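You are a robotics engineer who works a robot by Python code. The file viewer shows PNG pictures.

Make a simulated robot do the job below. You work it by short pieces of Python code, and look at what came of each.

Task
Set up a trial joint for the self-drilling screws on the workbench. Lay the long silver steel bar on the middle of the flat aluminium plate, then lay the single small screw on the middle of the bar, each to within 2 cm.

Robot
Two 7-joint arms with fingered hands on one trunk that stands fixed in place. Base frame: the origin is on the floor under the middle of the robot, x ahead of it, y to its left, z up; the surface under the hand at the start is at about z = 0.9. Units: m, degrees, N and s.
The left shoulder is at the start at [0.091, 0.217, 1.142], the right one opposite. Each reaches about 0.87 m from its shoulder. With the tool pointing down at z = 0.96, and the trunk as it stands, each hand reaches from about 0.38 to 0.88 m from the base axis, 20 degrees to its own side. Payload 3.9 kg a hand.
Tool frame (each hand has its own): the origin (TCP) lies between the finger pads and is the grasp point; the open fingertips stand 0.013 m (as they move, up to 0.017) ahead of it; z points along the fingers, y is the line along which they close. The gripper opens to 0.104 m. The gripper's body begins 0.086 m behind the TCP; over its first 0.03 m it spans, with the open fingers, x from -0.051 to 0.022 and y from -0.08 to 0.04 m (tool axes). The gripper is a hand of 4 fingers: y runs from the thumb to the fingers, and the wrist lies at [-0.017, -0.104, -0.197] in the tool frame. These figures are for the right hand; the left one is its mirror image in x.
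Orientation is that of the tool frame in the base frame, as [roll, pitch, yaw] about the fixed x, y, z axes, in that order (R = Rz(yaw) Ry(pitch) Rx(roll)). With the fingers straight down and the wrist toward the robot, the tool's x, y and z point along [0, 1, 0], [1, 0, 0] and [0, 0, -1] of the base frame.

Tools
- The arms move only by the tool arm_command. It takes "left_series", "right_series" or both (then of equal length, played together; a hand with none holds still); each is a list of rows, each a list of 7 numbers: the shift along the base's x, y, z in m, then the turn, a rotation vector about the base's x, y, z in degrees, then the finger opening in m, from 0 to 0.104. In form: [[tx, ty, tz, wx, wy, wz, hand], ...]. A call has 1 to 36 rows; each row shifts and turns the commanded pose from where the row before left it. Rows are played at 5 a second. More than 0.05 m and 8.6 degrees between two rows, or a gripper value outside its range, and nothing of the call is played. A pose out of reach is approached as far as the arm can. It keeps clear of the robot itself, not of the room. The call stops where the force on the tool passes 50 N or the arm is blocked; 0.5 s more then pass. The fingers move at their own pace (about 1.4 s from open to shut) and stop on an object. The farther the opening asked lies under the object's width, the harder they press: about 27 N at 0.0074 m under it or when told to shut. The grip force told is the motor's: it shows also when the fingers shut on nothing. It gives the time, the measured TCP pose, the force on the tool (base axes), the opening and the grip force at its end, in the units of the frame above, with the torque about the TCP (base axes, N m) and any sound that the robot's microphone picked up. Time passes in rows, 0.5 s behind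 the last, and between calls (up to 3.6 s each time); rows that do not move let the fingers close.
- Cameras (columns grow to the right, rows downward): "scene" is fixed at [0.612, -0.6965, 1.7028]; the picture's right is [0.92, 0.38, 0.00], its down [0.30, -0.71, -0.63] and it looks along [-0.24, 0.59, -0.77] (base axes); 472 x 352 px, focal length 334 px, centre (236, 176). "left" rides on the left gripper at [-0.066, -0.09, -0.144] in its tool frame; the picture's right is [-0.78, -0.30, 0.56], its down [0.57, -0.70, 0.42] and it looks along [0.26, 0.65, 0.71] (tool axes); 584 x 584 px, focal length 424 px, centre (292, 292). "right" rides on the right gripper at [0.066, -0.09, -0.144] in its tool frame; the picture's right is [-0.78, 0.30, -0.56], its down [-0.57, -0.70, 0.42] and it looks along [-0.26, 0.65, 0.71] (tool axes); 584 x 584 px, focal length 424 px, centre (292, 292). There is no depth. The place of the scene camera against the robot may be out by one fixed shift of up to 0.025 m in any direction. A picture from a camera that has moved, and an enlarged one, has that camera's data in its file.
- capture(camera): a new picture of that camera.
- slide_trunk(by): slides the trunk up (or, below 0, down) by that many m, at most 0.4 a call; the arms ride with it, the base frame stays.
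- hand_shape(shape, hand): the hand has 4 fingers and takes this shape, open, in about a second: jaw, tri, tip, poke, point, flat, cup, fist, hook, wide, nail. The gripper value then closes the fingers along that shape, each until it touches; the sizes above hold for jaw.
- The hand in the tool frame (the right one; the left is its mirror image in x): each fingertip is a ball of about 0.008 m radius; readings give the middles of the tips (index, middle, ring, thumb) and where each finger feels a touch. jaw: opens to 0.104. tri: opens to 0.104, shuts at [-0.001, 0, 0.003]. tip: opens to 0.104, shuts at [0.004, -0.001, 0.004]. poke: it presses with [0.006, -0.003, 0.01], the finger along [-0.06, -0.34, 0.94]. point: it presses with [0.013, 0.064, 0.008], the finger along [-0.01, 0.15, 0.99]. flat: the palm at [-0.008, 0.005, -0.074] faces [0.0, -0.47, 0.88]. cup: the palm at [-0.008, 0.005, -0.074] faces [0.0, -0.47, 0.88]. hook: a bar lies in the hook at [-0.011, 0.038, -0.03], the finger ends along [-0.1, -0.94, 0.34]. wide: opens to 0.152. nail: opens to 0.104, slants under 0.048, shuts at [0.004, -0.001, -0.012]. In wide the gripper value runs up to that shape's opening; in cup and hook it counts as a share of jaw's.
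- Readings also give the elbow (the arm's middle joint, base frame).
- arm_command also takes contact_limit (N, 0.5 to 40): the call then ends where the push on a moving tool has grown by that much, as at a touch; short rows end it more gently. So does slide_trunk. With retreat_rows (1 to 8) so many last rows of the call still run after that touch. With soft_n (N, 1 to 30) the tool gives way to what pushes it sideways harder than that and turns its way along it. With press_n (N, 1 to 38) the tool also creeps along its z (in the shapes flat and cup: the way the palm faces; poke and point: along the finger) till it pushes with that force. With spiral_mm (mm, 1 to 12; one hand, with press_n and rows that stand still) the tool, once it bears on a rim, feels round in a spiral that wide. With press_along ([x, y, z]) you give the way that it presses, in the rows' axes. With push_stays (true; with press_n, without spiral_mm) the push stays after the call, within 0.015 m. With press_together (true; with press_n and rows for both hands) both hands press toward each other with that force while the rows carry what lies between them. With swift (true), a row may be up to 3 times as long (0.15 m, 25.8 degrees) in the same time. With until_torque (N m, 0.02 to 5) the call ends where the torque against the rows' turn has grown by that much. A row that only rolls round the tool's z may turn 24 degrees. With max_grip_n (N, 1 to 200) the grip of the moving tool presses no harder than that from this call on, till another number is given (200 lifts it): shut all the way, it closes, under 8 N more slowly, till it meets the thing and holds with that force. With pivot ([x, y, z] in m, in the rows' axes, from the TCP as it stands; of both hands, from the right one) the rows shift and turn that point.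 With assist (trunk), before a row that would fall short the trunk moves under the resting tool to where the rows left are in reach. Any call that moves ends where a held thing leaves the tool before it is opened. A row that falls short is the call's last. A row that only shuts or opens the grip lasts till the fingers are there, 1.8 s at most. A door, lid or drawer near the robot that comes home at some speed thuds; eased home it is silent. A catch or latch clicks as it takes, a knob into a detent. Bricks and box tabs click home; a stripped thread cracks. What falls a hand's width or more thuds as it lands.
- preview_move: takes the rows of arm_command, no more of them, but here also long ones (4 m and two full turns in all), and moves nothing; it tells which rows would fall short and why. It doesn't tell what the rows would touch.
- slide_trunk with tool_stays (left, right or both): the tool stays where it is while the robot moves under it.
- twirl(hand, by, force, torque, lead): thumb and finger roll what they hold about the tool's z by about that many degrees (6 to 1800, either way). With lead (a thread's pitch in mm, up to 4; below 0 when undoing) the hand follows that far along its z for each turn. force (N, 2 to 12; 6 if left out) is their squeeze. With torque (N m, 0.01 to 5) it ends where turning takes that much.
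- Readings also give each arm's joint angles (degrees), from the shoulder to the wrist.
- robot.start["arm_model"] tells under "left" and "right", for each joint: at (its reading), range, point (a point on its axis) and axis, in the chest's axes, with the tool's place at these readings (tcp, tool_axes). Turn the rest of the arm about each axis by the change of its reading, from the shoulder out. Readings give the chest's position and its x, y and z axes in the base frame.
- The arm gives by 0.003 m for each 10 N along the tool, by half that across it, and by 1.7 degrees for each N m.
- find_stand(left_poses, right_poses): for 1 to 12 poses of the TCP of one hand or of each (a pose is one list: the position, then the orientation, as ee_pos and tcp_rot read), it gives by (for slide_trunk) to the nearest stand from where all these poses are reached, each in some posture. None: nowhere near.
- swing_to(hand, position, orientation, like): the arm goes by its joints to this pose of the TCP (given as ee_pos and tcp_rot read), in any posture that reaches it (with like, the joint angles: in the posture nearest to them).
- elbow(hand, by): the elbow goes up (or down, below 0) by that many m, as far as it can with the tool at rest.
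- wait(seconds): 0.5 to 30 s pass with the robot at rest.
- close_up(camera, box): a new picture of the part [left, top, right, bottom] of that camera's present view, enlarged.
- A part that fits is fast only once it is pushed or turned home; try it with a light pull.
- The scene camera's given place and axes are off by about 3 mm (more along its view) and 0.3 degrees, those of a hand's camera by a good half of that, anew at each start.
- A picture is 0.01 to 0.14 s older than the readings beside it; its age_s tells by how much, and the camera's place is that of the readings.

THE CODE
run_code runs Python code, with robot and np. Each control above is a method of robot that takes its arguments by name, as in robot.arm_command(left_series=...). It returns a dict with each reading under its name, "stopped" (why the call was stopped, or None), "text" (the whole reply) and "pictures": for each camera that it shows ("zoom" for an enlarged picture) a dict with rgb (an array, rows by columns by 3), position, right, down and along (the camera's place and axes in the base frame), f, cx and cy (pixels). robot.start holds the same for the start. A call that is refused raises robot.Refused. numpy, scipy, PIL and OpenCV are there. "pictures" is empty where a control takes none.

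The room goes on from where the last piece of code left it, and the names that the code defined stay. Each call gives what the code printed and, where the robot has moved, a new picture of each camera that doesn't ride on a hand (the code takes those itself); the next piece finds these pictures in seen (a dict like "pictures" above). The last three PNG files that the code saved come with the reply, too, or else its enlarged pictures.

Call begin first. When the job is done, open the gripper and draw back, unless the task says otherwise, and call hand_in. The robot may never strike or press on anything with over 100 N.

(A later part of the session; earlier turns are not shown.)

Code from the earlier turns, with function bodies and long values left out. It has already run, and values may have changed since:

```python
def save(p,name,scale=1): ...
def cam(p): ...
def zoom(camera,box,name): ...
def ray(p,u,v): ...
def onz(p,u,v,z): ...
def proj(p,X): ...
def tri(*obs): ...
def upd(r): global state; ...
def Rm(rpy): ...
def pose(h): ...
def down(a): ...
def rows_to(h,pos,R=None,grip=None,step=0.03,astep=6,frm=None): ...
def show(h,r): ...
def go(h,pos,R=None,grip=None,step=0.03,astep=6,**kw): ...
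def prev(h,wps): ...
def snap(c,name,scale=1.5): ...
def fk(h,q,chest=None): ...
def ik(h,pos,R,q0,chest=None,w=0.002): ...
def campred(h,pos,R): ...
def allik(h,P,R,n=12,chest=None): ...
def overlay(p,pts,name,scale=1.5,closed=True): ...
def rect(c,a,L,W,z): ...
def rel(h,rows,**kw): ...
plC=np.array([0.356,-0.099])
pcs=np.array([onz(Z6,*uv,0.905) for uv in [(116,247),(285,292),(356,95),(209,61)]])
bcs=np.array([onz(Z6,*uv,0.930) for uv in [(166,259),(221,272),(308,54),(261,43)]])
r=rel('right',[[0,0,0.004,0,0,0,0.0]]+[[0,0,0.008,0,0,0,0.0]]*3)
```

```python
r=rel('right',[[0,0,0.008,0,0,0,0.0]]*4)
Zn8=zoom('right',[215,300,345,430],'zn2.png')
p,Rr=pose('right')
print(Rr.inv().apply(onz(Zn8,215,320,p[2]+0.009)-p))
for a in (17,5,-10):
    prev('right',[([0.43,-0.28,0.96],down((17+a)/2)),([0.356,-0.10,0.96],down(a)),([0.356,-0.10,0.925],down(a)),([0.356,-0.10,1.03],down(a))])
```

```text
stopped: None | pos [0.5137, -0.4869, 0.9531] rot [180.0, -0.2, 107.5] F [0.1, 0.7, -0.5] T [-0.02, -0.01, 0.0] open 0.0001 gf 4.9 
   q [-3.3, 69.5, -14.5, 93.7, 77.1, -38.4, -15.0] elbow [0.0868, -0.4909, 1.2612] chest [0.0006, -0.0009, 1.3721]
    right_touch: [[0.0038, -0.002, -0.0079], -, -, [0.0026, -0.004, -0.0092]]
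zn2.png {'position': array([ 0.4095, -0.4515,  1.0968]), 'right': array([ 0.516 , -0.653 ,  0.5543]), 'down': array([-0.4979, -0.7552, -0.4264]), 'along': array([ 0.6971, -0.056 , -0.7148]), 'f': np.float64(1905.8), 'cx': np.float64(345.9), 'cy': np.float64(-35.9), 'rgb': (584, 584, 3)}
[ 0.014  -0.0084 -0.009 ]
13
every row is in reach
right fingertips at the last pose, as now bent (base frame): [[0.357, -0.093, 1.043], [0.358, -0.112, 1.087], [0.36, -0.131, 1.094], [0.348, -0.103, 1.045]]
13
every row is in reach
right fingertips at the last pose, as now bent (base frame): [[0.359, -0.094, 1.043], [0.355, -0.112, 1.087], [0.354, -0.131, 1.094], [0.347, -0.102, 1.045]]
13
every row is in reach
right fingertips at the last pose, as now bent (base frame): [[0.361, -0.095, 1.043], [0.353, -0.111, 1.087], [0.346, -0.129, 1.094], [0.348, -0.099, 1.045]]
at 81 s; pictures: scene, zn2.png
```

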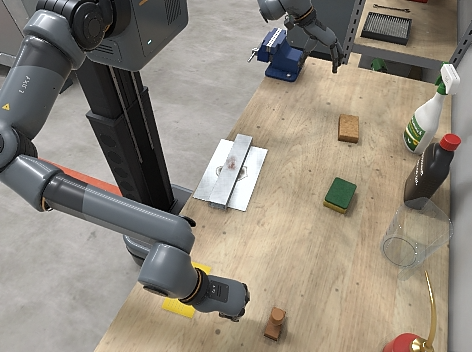

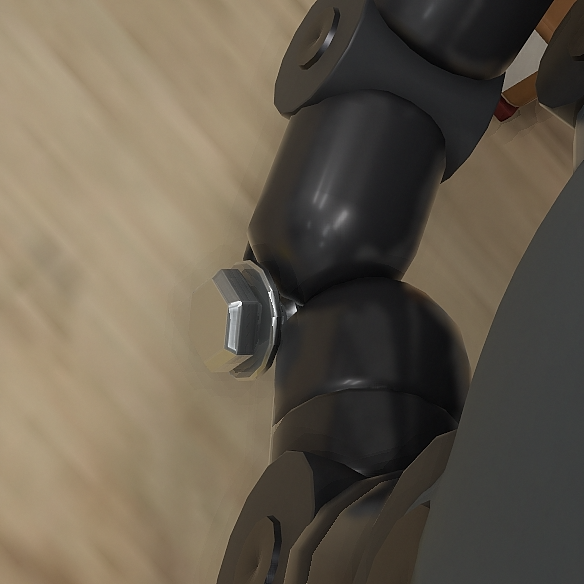

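```python
barP=np.array([0.355,-0.098]); aD=0
smid=np.array([0.004,-0.004,0]); tp=barP-down(aD).apply(smid)[:2]; print(tp)
r=go('right',[0.45,-0.29,0.962],down(8),step=0.015,astep=2)
if not r['stopped']: r=go('right',[*tp,0.96],down(aD),step=0.015,astep=2)
upd(robot.wait(seconds=0.6))
R6=snap('right','right.png')
overlay(R6,[rect(barP,94.5,0.28,0.052,0.930),rect(plC,94.7,0.248,0.157,0.905),[np.r_[barP,0.93]]],'right.png')
Zn9=zoom('right',[215,300,345,430],'zn2.png'); Z7=zoom('scene',[175,120,285,230],'zp.png')
```

```text
[ 0.359 -0.102]
stopped: None | pos [0.4494, -0.2906, 0.9631] rot [-179.9, 0.3, 97.5] F [0.3, -0.3, -0.2] T [0.01, 0.01, -0.02] open 0.0001 gf 5.0 
   q [-16.4, 52.2, -19.3, 125.2, 20.0, -53.0, 33.3] elbow [0.0205, -0.4453, 1.1901] chest [0.0006, -0.0006, 1.3721]
    right_touch: [[0.0038, -0.0017, -0.0074], -, -, [0.0025, -0.0049, -0.0091]]
stopped: None | pos [0.3593, -0.1028, 0.9598] rot [179.9, -0.2, 90.2] F [0.2, -0.4, 0.3] T [0.0, 0.0, 0.01] open 0.0001 gf 4.9 
   q [-18.8, 28.5, -48.0, 130.6, -23.5, -72.5, 51.7] elbow [-0.0066, -0.3392, 1.1155] chest [-0.0, 0.0007, 1.3708]
    right_touch: [[0.0045, -0.0015, -0.0068], -, -, [0.0027, -0.0044, -0.0093]]
zn2.png {'position': array([ 0.2689, -0.0375,  1.104 ]), 'right': array([ 0.2965, -0.7787,  0.553 ]), 'down': array([-0.7   , -0.5711, -0.4288]), 'along': array([ 0.6497, -0.2599, -0.7143]), 'f': np.float64(1905.8), 'cx': np.float64(345.9), 'cy': np.float64(-35.9), 'rgb': (584, 584, 3)}
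zp.png {'position': array([ 0.612 , -0.6965,  1.7028]), 'right': array([0.9231, 0.3845, 0.    ]), 'down': array([ 0.2971, -0.7134, -0.6346]), 'along': array([-0.244 ,  0.5858, -0.7728]), 'f': np.float64(1069.9), 'cx': np.float64(255.2), 'cy': np.float64(179.2), 'rgb': (352, 472, 3)}
at 88 s; pictures: scene, right.png, zn2.png, zp.png
```

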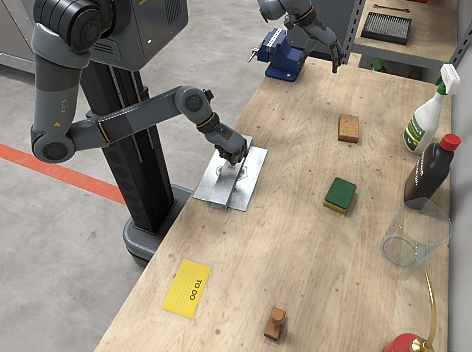

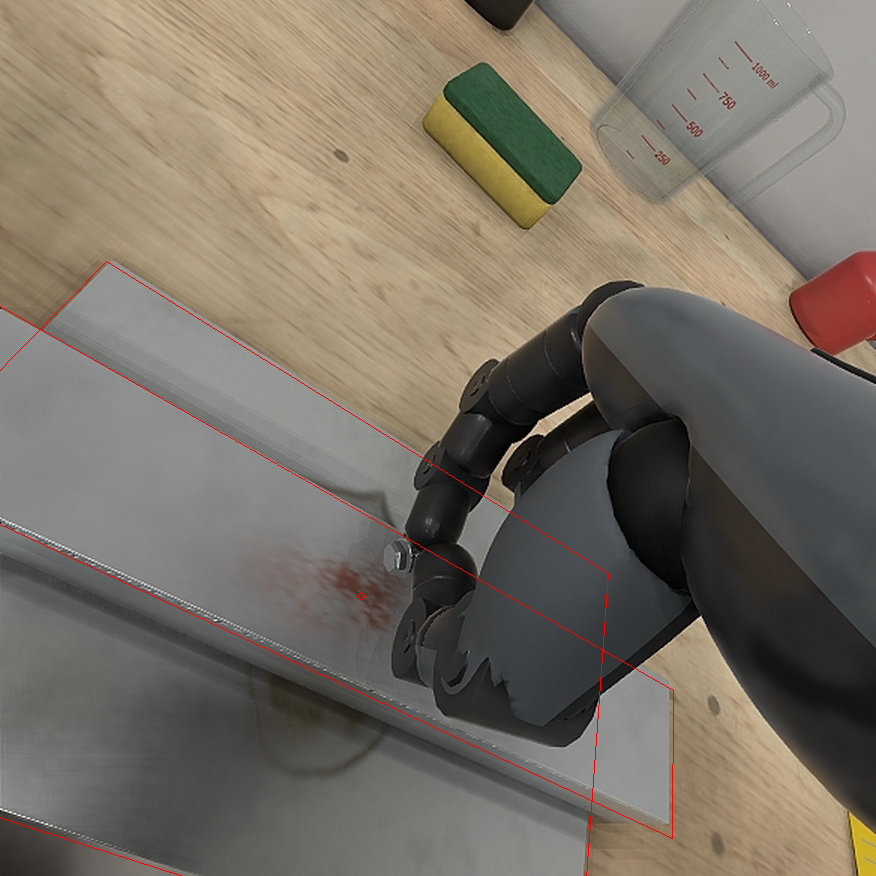

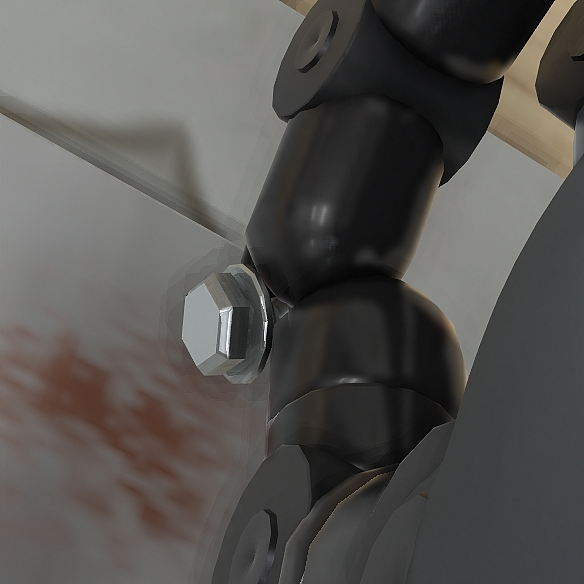

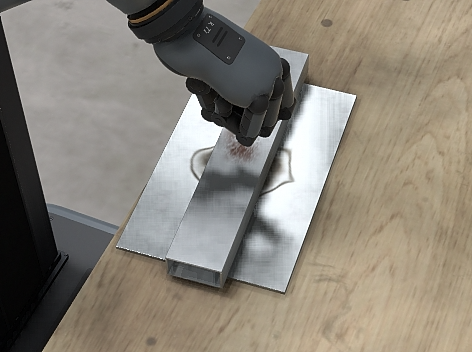

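```python
p,Rr=pose('right')
r=rel('right',[[0.0002,0.0002,-0.0065,0,0,0,0.0]]*4,contact_limit=2)
if not r['stopped']:
    r=rel('right',[[0,0,-0.001,0,0,0,0.0]]*12,contact_limit=2)
Zn10=zoom('right',[215,300,345,430],'zn2.png')
```

```text
stopped: None | pos [0.3591, -0.1018, 0.9335] rot [179.9, -0.2, 90.2] F [0.0, 0.0, 0.2] T [0.01, 0.02, 0.0] open 0.0001 gf 4.9 
   q [-18.8, 28.8, -48.5, 126.2, -24.4, -68.4, 54.2] elbow [-0.0118, -0.3403, 1.1164] chest [-0.0002, -0.0005, 1.3719]
    right_touch: [[0.0035, -0.0029, -0.0075], -, -, [0.0027, -0.0048, -0.0097]]
stopped: stopped in row 9 (right hand): the force on the tool changed by as much as was asked; the commanded pose now lies on the row's line, as far along as the tool got | pos [0.3595, -0.1023, 0.928] rot [179.9, -0.3, 90.2] F [0.1, 0.1, 1.5] T [0.01, 0.01, -0.03] open 0.0001 gf 4.9 
   q [-18.9, 28.7, -48.5, 125.2, -24.6, -67.5, 54.5] elbow [-0.0109, -0.3406, 1.1139] chest [-0.0002, -0.0006, 1.3719]
    right_touch: [[0.0042, -0.003, -0.0077], -, -, [0.0022, -0.0047, -0.0088]]
zn2.png {'position': array([ 0.2696, -0.0364,  1.0715]), 'right': array([ 0.2974, -0.7775,  0.5541]), 'down': array([-0.6994, -0.5725, -0.4279]), 'along': array([ 0.6499, -0.2603, -0.714 ]), 'f': np.float64(1905.8), 'cx': np.float64(345.9), 'cy': np.float64(-35.9), 'rgb': (584, 584, 3)}
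at 92 s; pictures: scene, zn2.png
```

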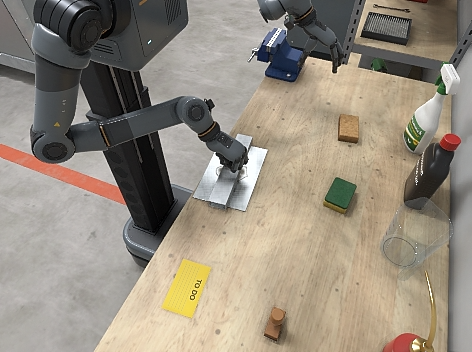

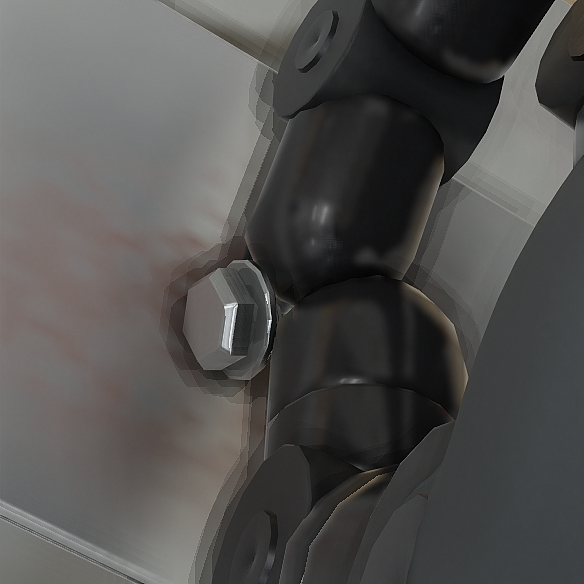

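```python
r=rel('right',[[0,0,0,0,0,0,g] for g in (0.004,0.004,0.008,0.008,0.012,0.012,0.012)]); print(r['right_fingertips'])
Zn11=zoom('right',[215,300,345,430],'zn.png')
r=rel('right',[[0,0,0,0,0,0,g] for g in (0.016,0.016,0.02,0.02,0.02,0.02)]); print(r['right_fingertips'])
Zn12=zoom('right',[215,300,345,430],'zn2.png')
```

```text
stopped: None | pos [0.3596, -0.1023, 0.9279] rot [179.9, -0.2, 90.2] F [0.0, -0.7, 0.6] T [-0.01, -0.04, 0.01] open 0.011 gf 0.0 
   q [-18.9, 28.7, -48.5, 125.1, -24.7, -67.5, 54.5] elbow [-0.0109, -0.3406, 1.1139] chest [-0.0001, -0.0006, 1.3719]
[[0.0079, 0.0128, -0.0123], [-0.0107, -0.0041, -0.046], [-0.0301, -0.0068, -0.0542], [0.0007, -0.0141, -0.0129]]
zn.png {'position': array([ 0.2697, -0.0363,  1.0713]), 'right': array([ 0.2973, -0.7773,  0.5545]), 'down': array([-0.6994, -0.5727, -0.4277]), 'along': array([ 0.65  , -0.2606, -0.7139]), 'f': np.float64(1905.8), 'cx': np.float64(345.9), 'cy': np.float64(-35.9), 'rgb': (584, 584, 3)}
stopped: None | pos [0.3596, -0.1023, 0.9279] rot [179.9, -0.2, 90.2] F [0.4, -0.4, 0.0] T [0.01, 0.0, -0.03] open 0.02 gf 0.0 
   q [-18.9, 28.7, -48.5, 125.1, -24.7, -67.5, 54.5] elbow [-0.0109, -0.3406, 1.1139] chest [-0.0001, -0.0006, 1.3719]
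[[0.0081, 0.0171, -0.0119], [-0.0107, -0.0041, -0.046], [-0.0301, -0.0068, -0.0542], [0.0014, -0.0192, -0.0131]]
zn2.png {'position': array([ 0.2697, -0.0363,  1.0713]), 'right': array([ 0.2974, -0.7773,  0.5545]), 'down': array([-0.6994, -0.5727, -0.4276]), 'along': array([ 0.6499, -0.2606, -0.7139]), 'f': np.float64(1905.8), 'cx': np.float64(345.9), 'cy': np.float64(-35.9), 'rgb': (584, 584, 3)}
at 96 s; pictures: scene, zn.png, zn2.png
```

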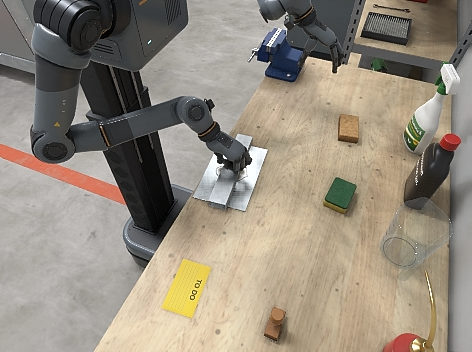

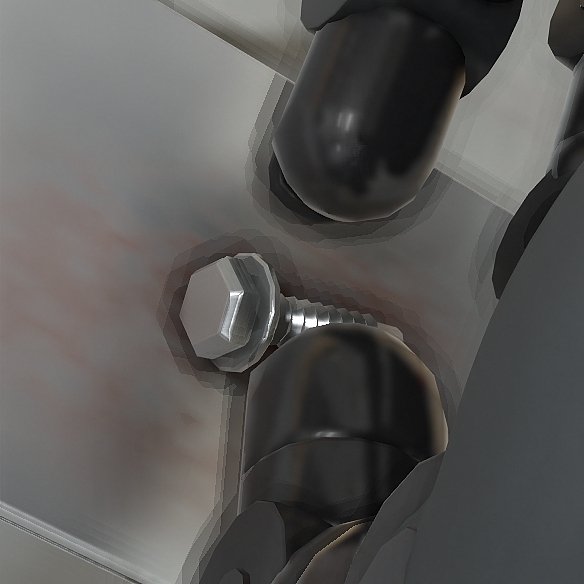

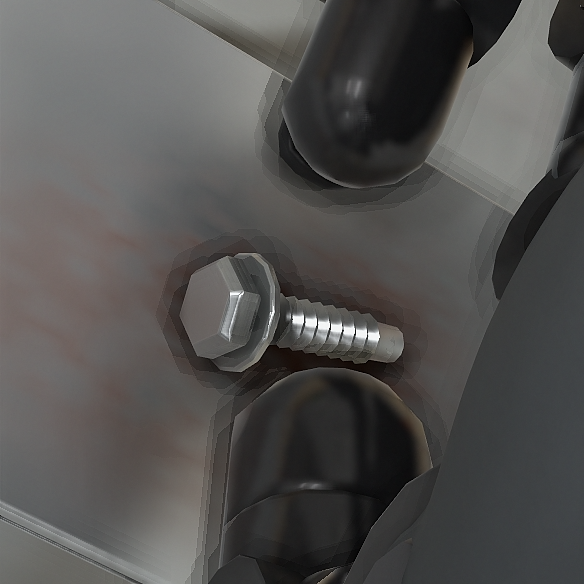

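```python
r=rel('right',[[0,0,0.004,0,0,0,0.02]]*3+[[0,0,0.01,0,0,0,0.02]]*3+[[0,0,0.02,0,0,0,0.02]]*2)
R7=snap('right','right.png')
overlay(R7,[rect(barP,94.5,0.28,0.052,0.930),rect(plC,94.7,0.248,0.157,0.905),[np.r_[barP,0.934]]],'right.png')
hh=onz(Zn12,205,310,0.9365);tt=onz(Zn12,402,345,0.9315); print(hh,tt,(hh+tt)/2,(hh+tt)[:2]/2-barP)
```

```text
stopped: None | pos [0.3585, -0.0998, 1.0074] rot [179.9, -0.3, 90.2] F [-0.3, -0.3, -0.2] T [0.0, 0.02, 0.01] open 0.02 gf 0.1 
   q [-16.8, 26.9, -48.1, 137.7, -22.1, -81.4, 47.9] elbow [-0.0005, -0.332, 1.1077] chest [-0.0, -0.0006, 1.3719]
[ 0.3508 -0.086   0.9365] [ 0.3623 -0.1073  0.9315] [ 0.3566 -0.0967  0.934 ] [0.0016 0.0013]
at 98 s; pictures: scene, right.png
```

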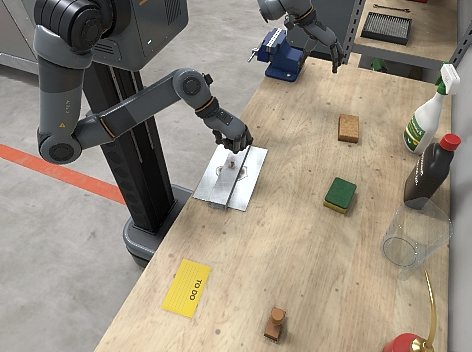

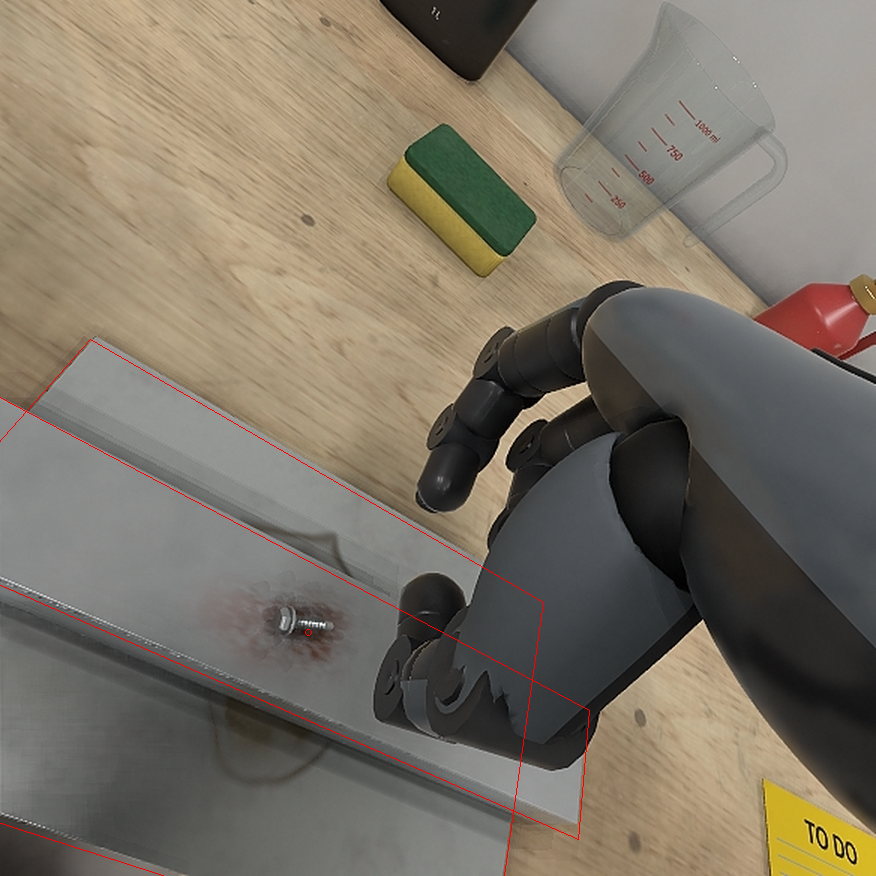

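```python
go('right',[0.44,-0.20,1.06],down(0),step=0.03)
go('right',[0.48,-0.40,1.12],down(0),step=0.04,grip=0.104)
r=upd(robot.hand_shape(shape='jaw',hand='right')); show('right',r)
rel('left',[[0,0,0,0,0,0,0.104]]*2)
r=upd(robot.wait(seconds=4))
Z8=zoom('scene',[175,120,285,230],'zp.png'); Z9=zoom('scene',[208,142,258,192],'zs.png'); S3=snap('scene','scene.png',2.5)
```

```text
stopped: None | pos [0.4396, -0.1982, 1.0576] rot [179.9, 0.0, 89.8] F [0.3, -0.7, 0.5] T [0.0, -0.02, 0.0] open 0.0202 gf 0.1 
   q [-8.5, 31.2, -23.8, 138.7, 4.0, -84.9, 36.4] elbow [0.0509, -0.3636, 1.1183] chest [0.0003, -0.0008, 1.3718]
stopped: None | pos [0.4779, -0.4006, 1.1229] rot [179.8, 0.0, 89.8] F [0.0, -0.1, 0.2] T [-0.03, 0.01, -0.02] open 0.0942 gf 0.1 
   q [-7.3, 40.7, 14.3, 128.8, 40.2, -84.3, 13.7] elbow [0.0612, -0.4178, 1.1568] chest [-0.0002, -0.0005, 1.3718]
stopped: None | pos [0.4784, -0.4009, 1.1224] rot [179.8, 0.0, 90.4] F [0.1, 0.1, 0.7] T [-0.01, 0.01, -0.02] open 0.0942 gf 0.1 
   q [-7.3, 40.8, 14.4, 128.7, 40.6, -84.2, 13.2] elbow [0.0636, -0.4198, 1.1558] chest [-0.0, -0.0008, 1.3718]
stopped: None | pos [0.4992, 0.2489, 1.1001] rot [179.7, 0.0, 100.2] F [0.1, 0.6, -0.4] T [0.0, 0.0, -0.01] open 0.0942 gf 0.1 
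   q [15.2, 75.1, -35.0, 136.0, 30.3, -73.9, 74.0] elbow [0.1445, 0.4964, 1.294] chest [-0.0001, -0.0007, 1.3718]
zp.png {'position': array([ 0.612 , -0.6965,  1.7028]), 'right': array([0.9231, 0.3845, 0.    ]), 'down': array([ 0.2971, -0.7134, -0.6346]), 'along': array([-0.244 ,  0.5858, -0.7728]), 'f': np.float64(1069.9), 'cx': np.float64(255.2), 'cy': np.float64(179.2), 'rgb': (352, 472, 3)}
zs.png {'position': array([ 0.612 , -0.6965,  1.7028]), 'right': array([0.9231, 0.3845, 0.    ]), 'down': array([ 0.2971, -0.7134, -0.6346]), 'along': array([-0.244 ,  0.5858, -0.7728]), 'f': np.float64(2353.8), 'cx': np.float64(257.1), 'cy': np.float64(239.4), 'rgb': (352, 472, 3)}
at 112 s; pictures: scene, zp.png, zs.png, scene.png
```

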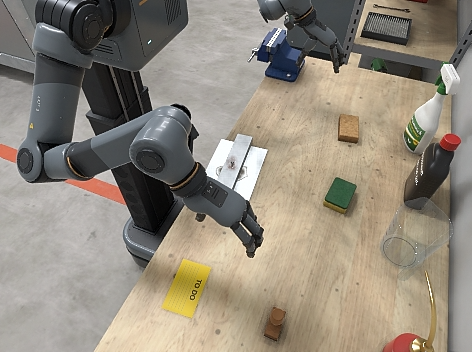

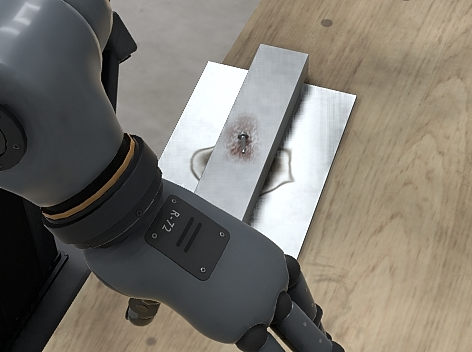

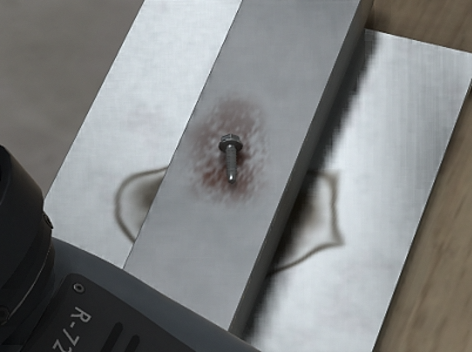

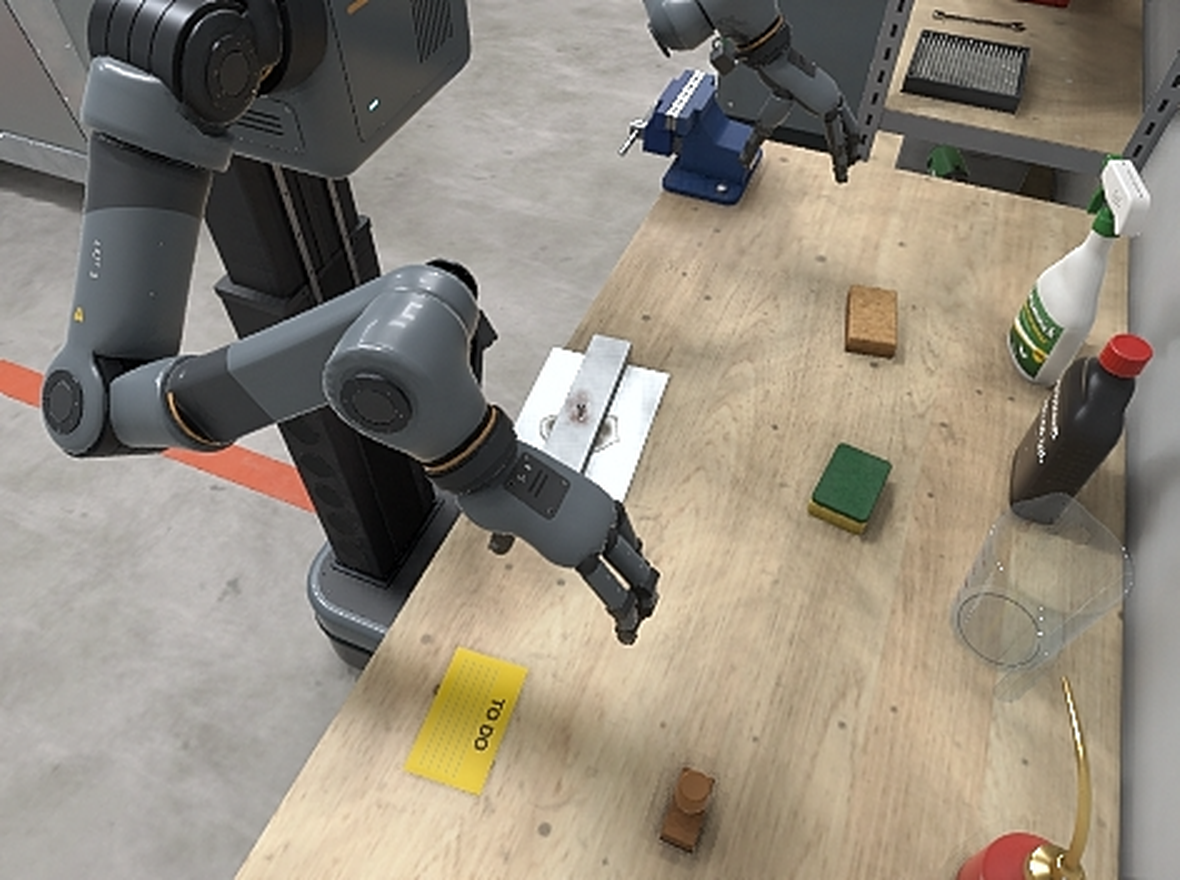

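```python
s=(onz(Z9,230,136,0.9365)+onz(Z9,232,183,0.9315))/2
print('screw - bar',s-bcs.mean(0))
print('bar far corners now',onz(Z8,308,54,0.93),onz(Z8,261,43,0.93),'before',bcs[2],bcs[3])
print('bar - plate',bcs.mean(0)-pcs.mean(0))
```

```text
screw - bar [-0.0005  0.0028  0.004 ]
bar far corners now [0.354  0.0649 0.93  ] [0.3029 0.0614 0.93  ] before [0.354  0.0649 0.93  ] [0.3029 0.0614 0.93  ]
bar - plate [-0.0012  0.0019  0.025 ]
at 112 s; pictures: none, as the robot has not moved
```

Request:
hand_in()

```text
Handed in.
```

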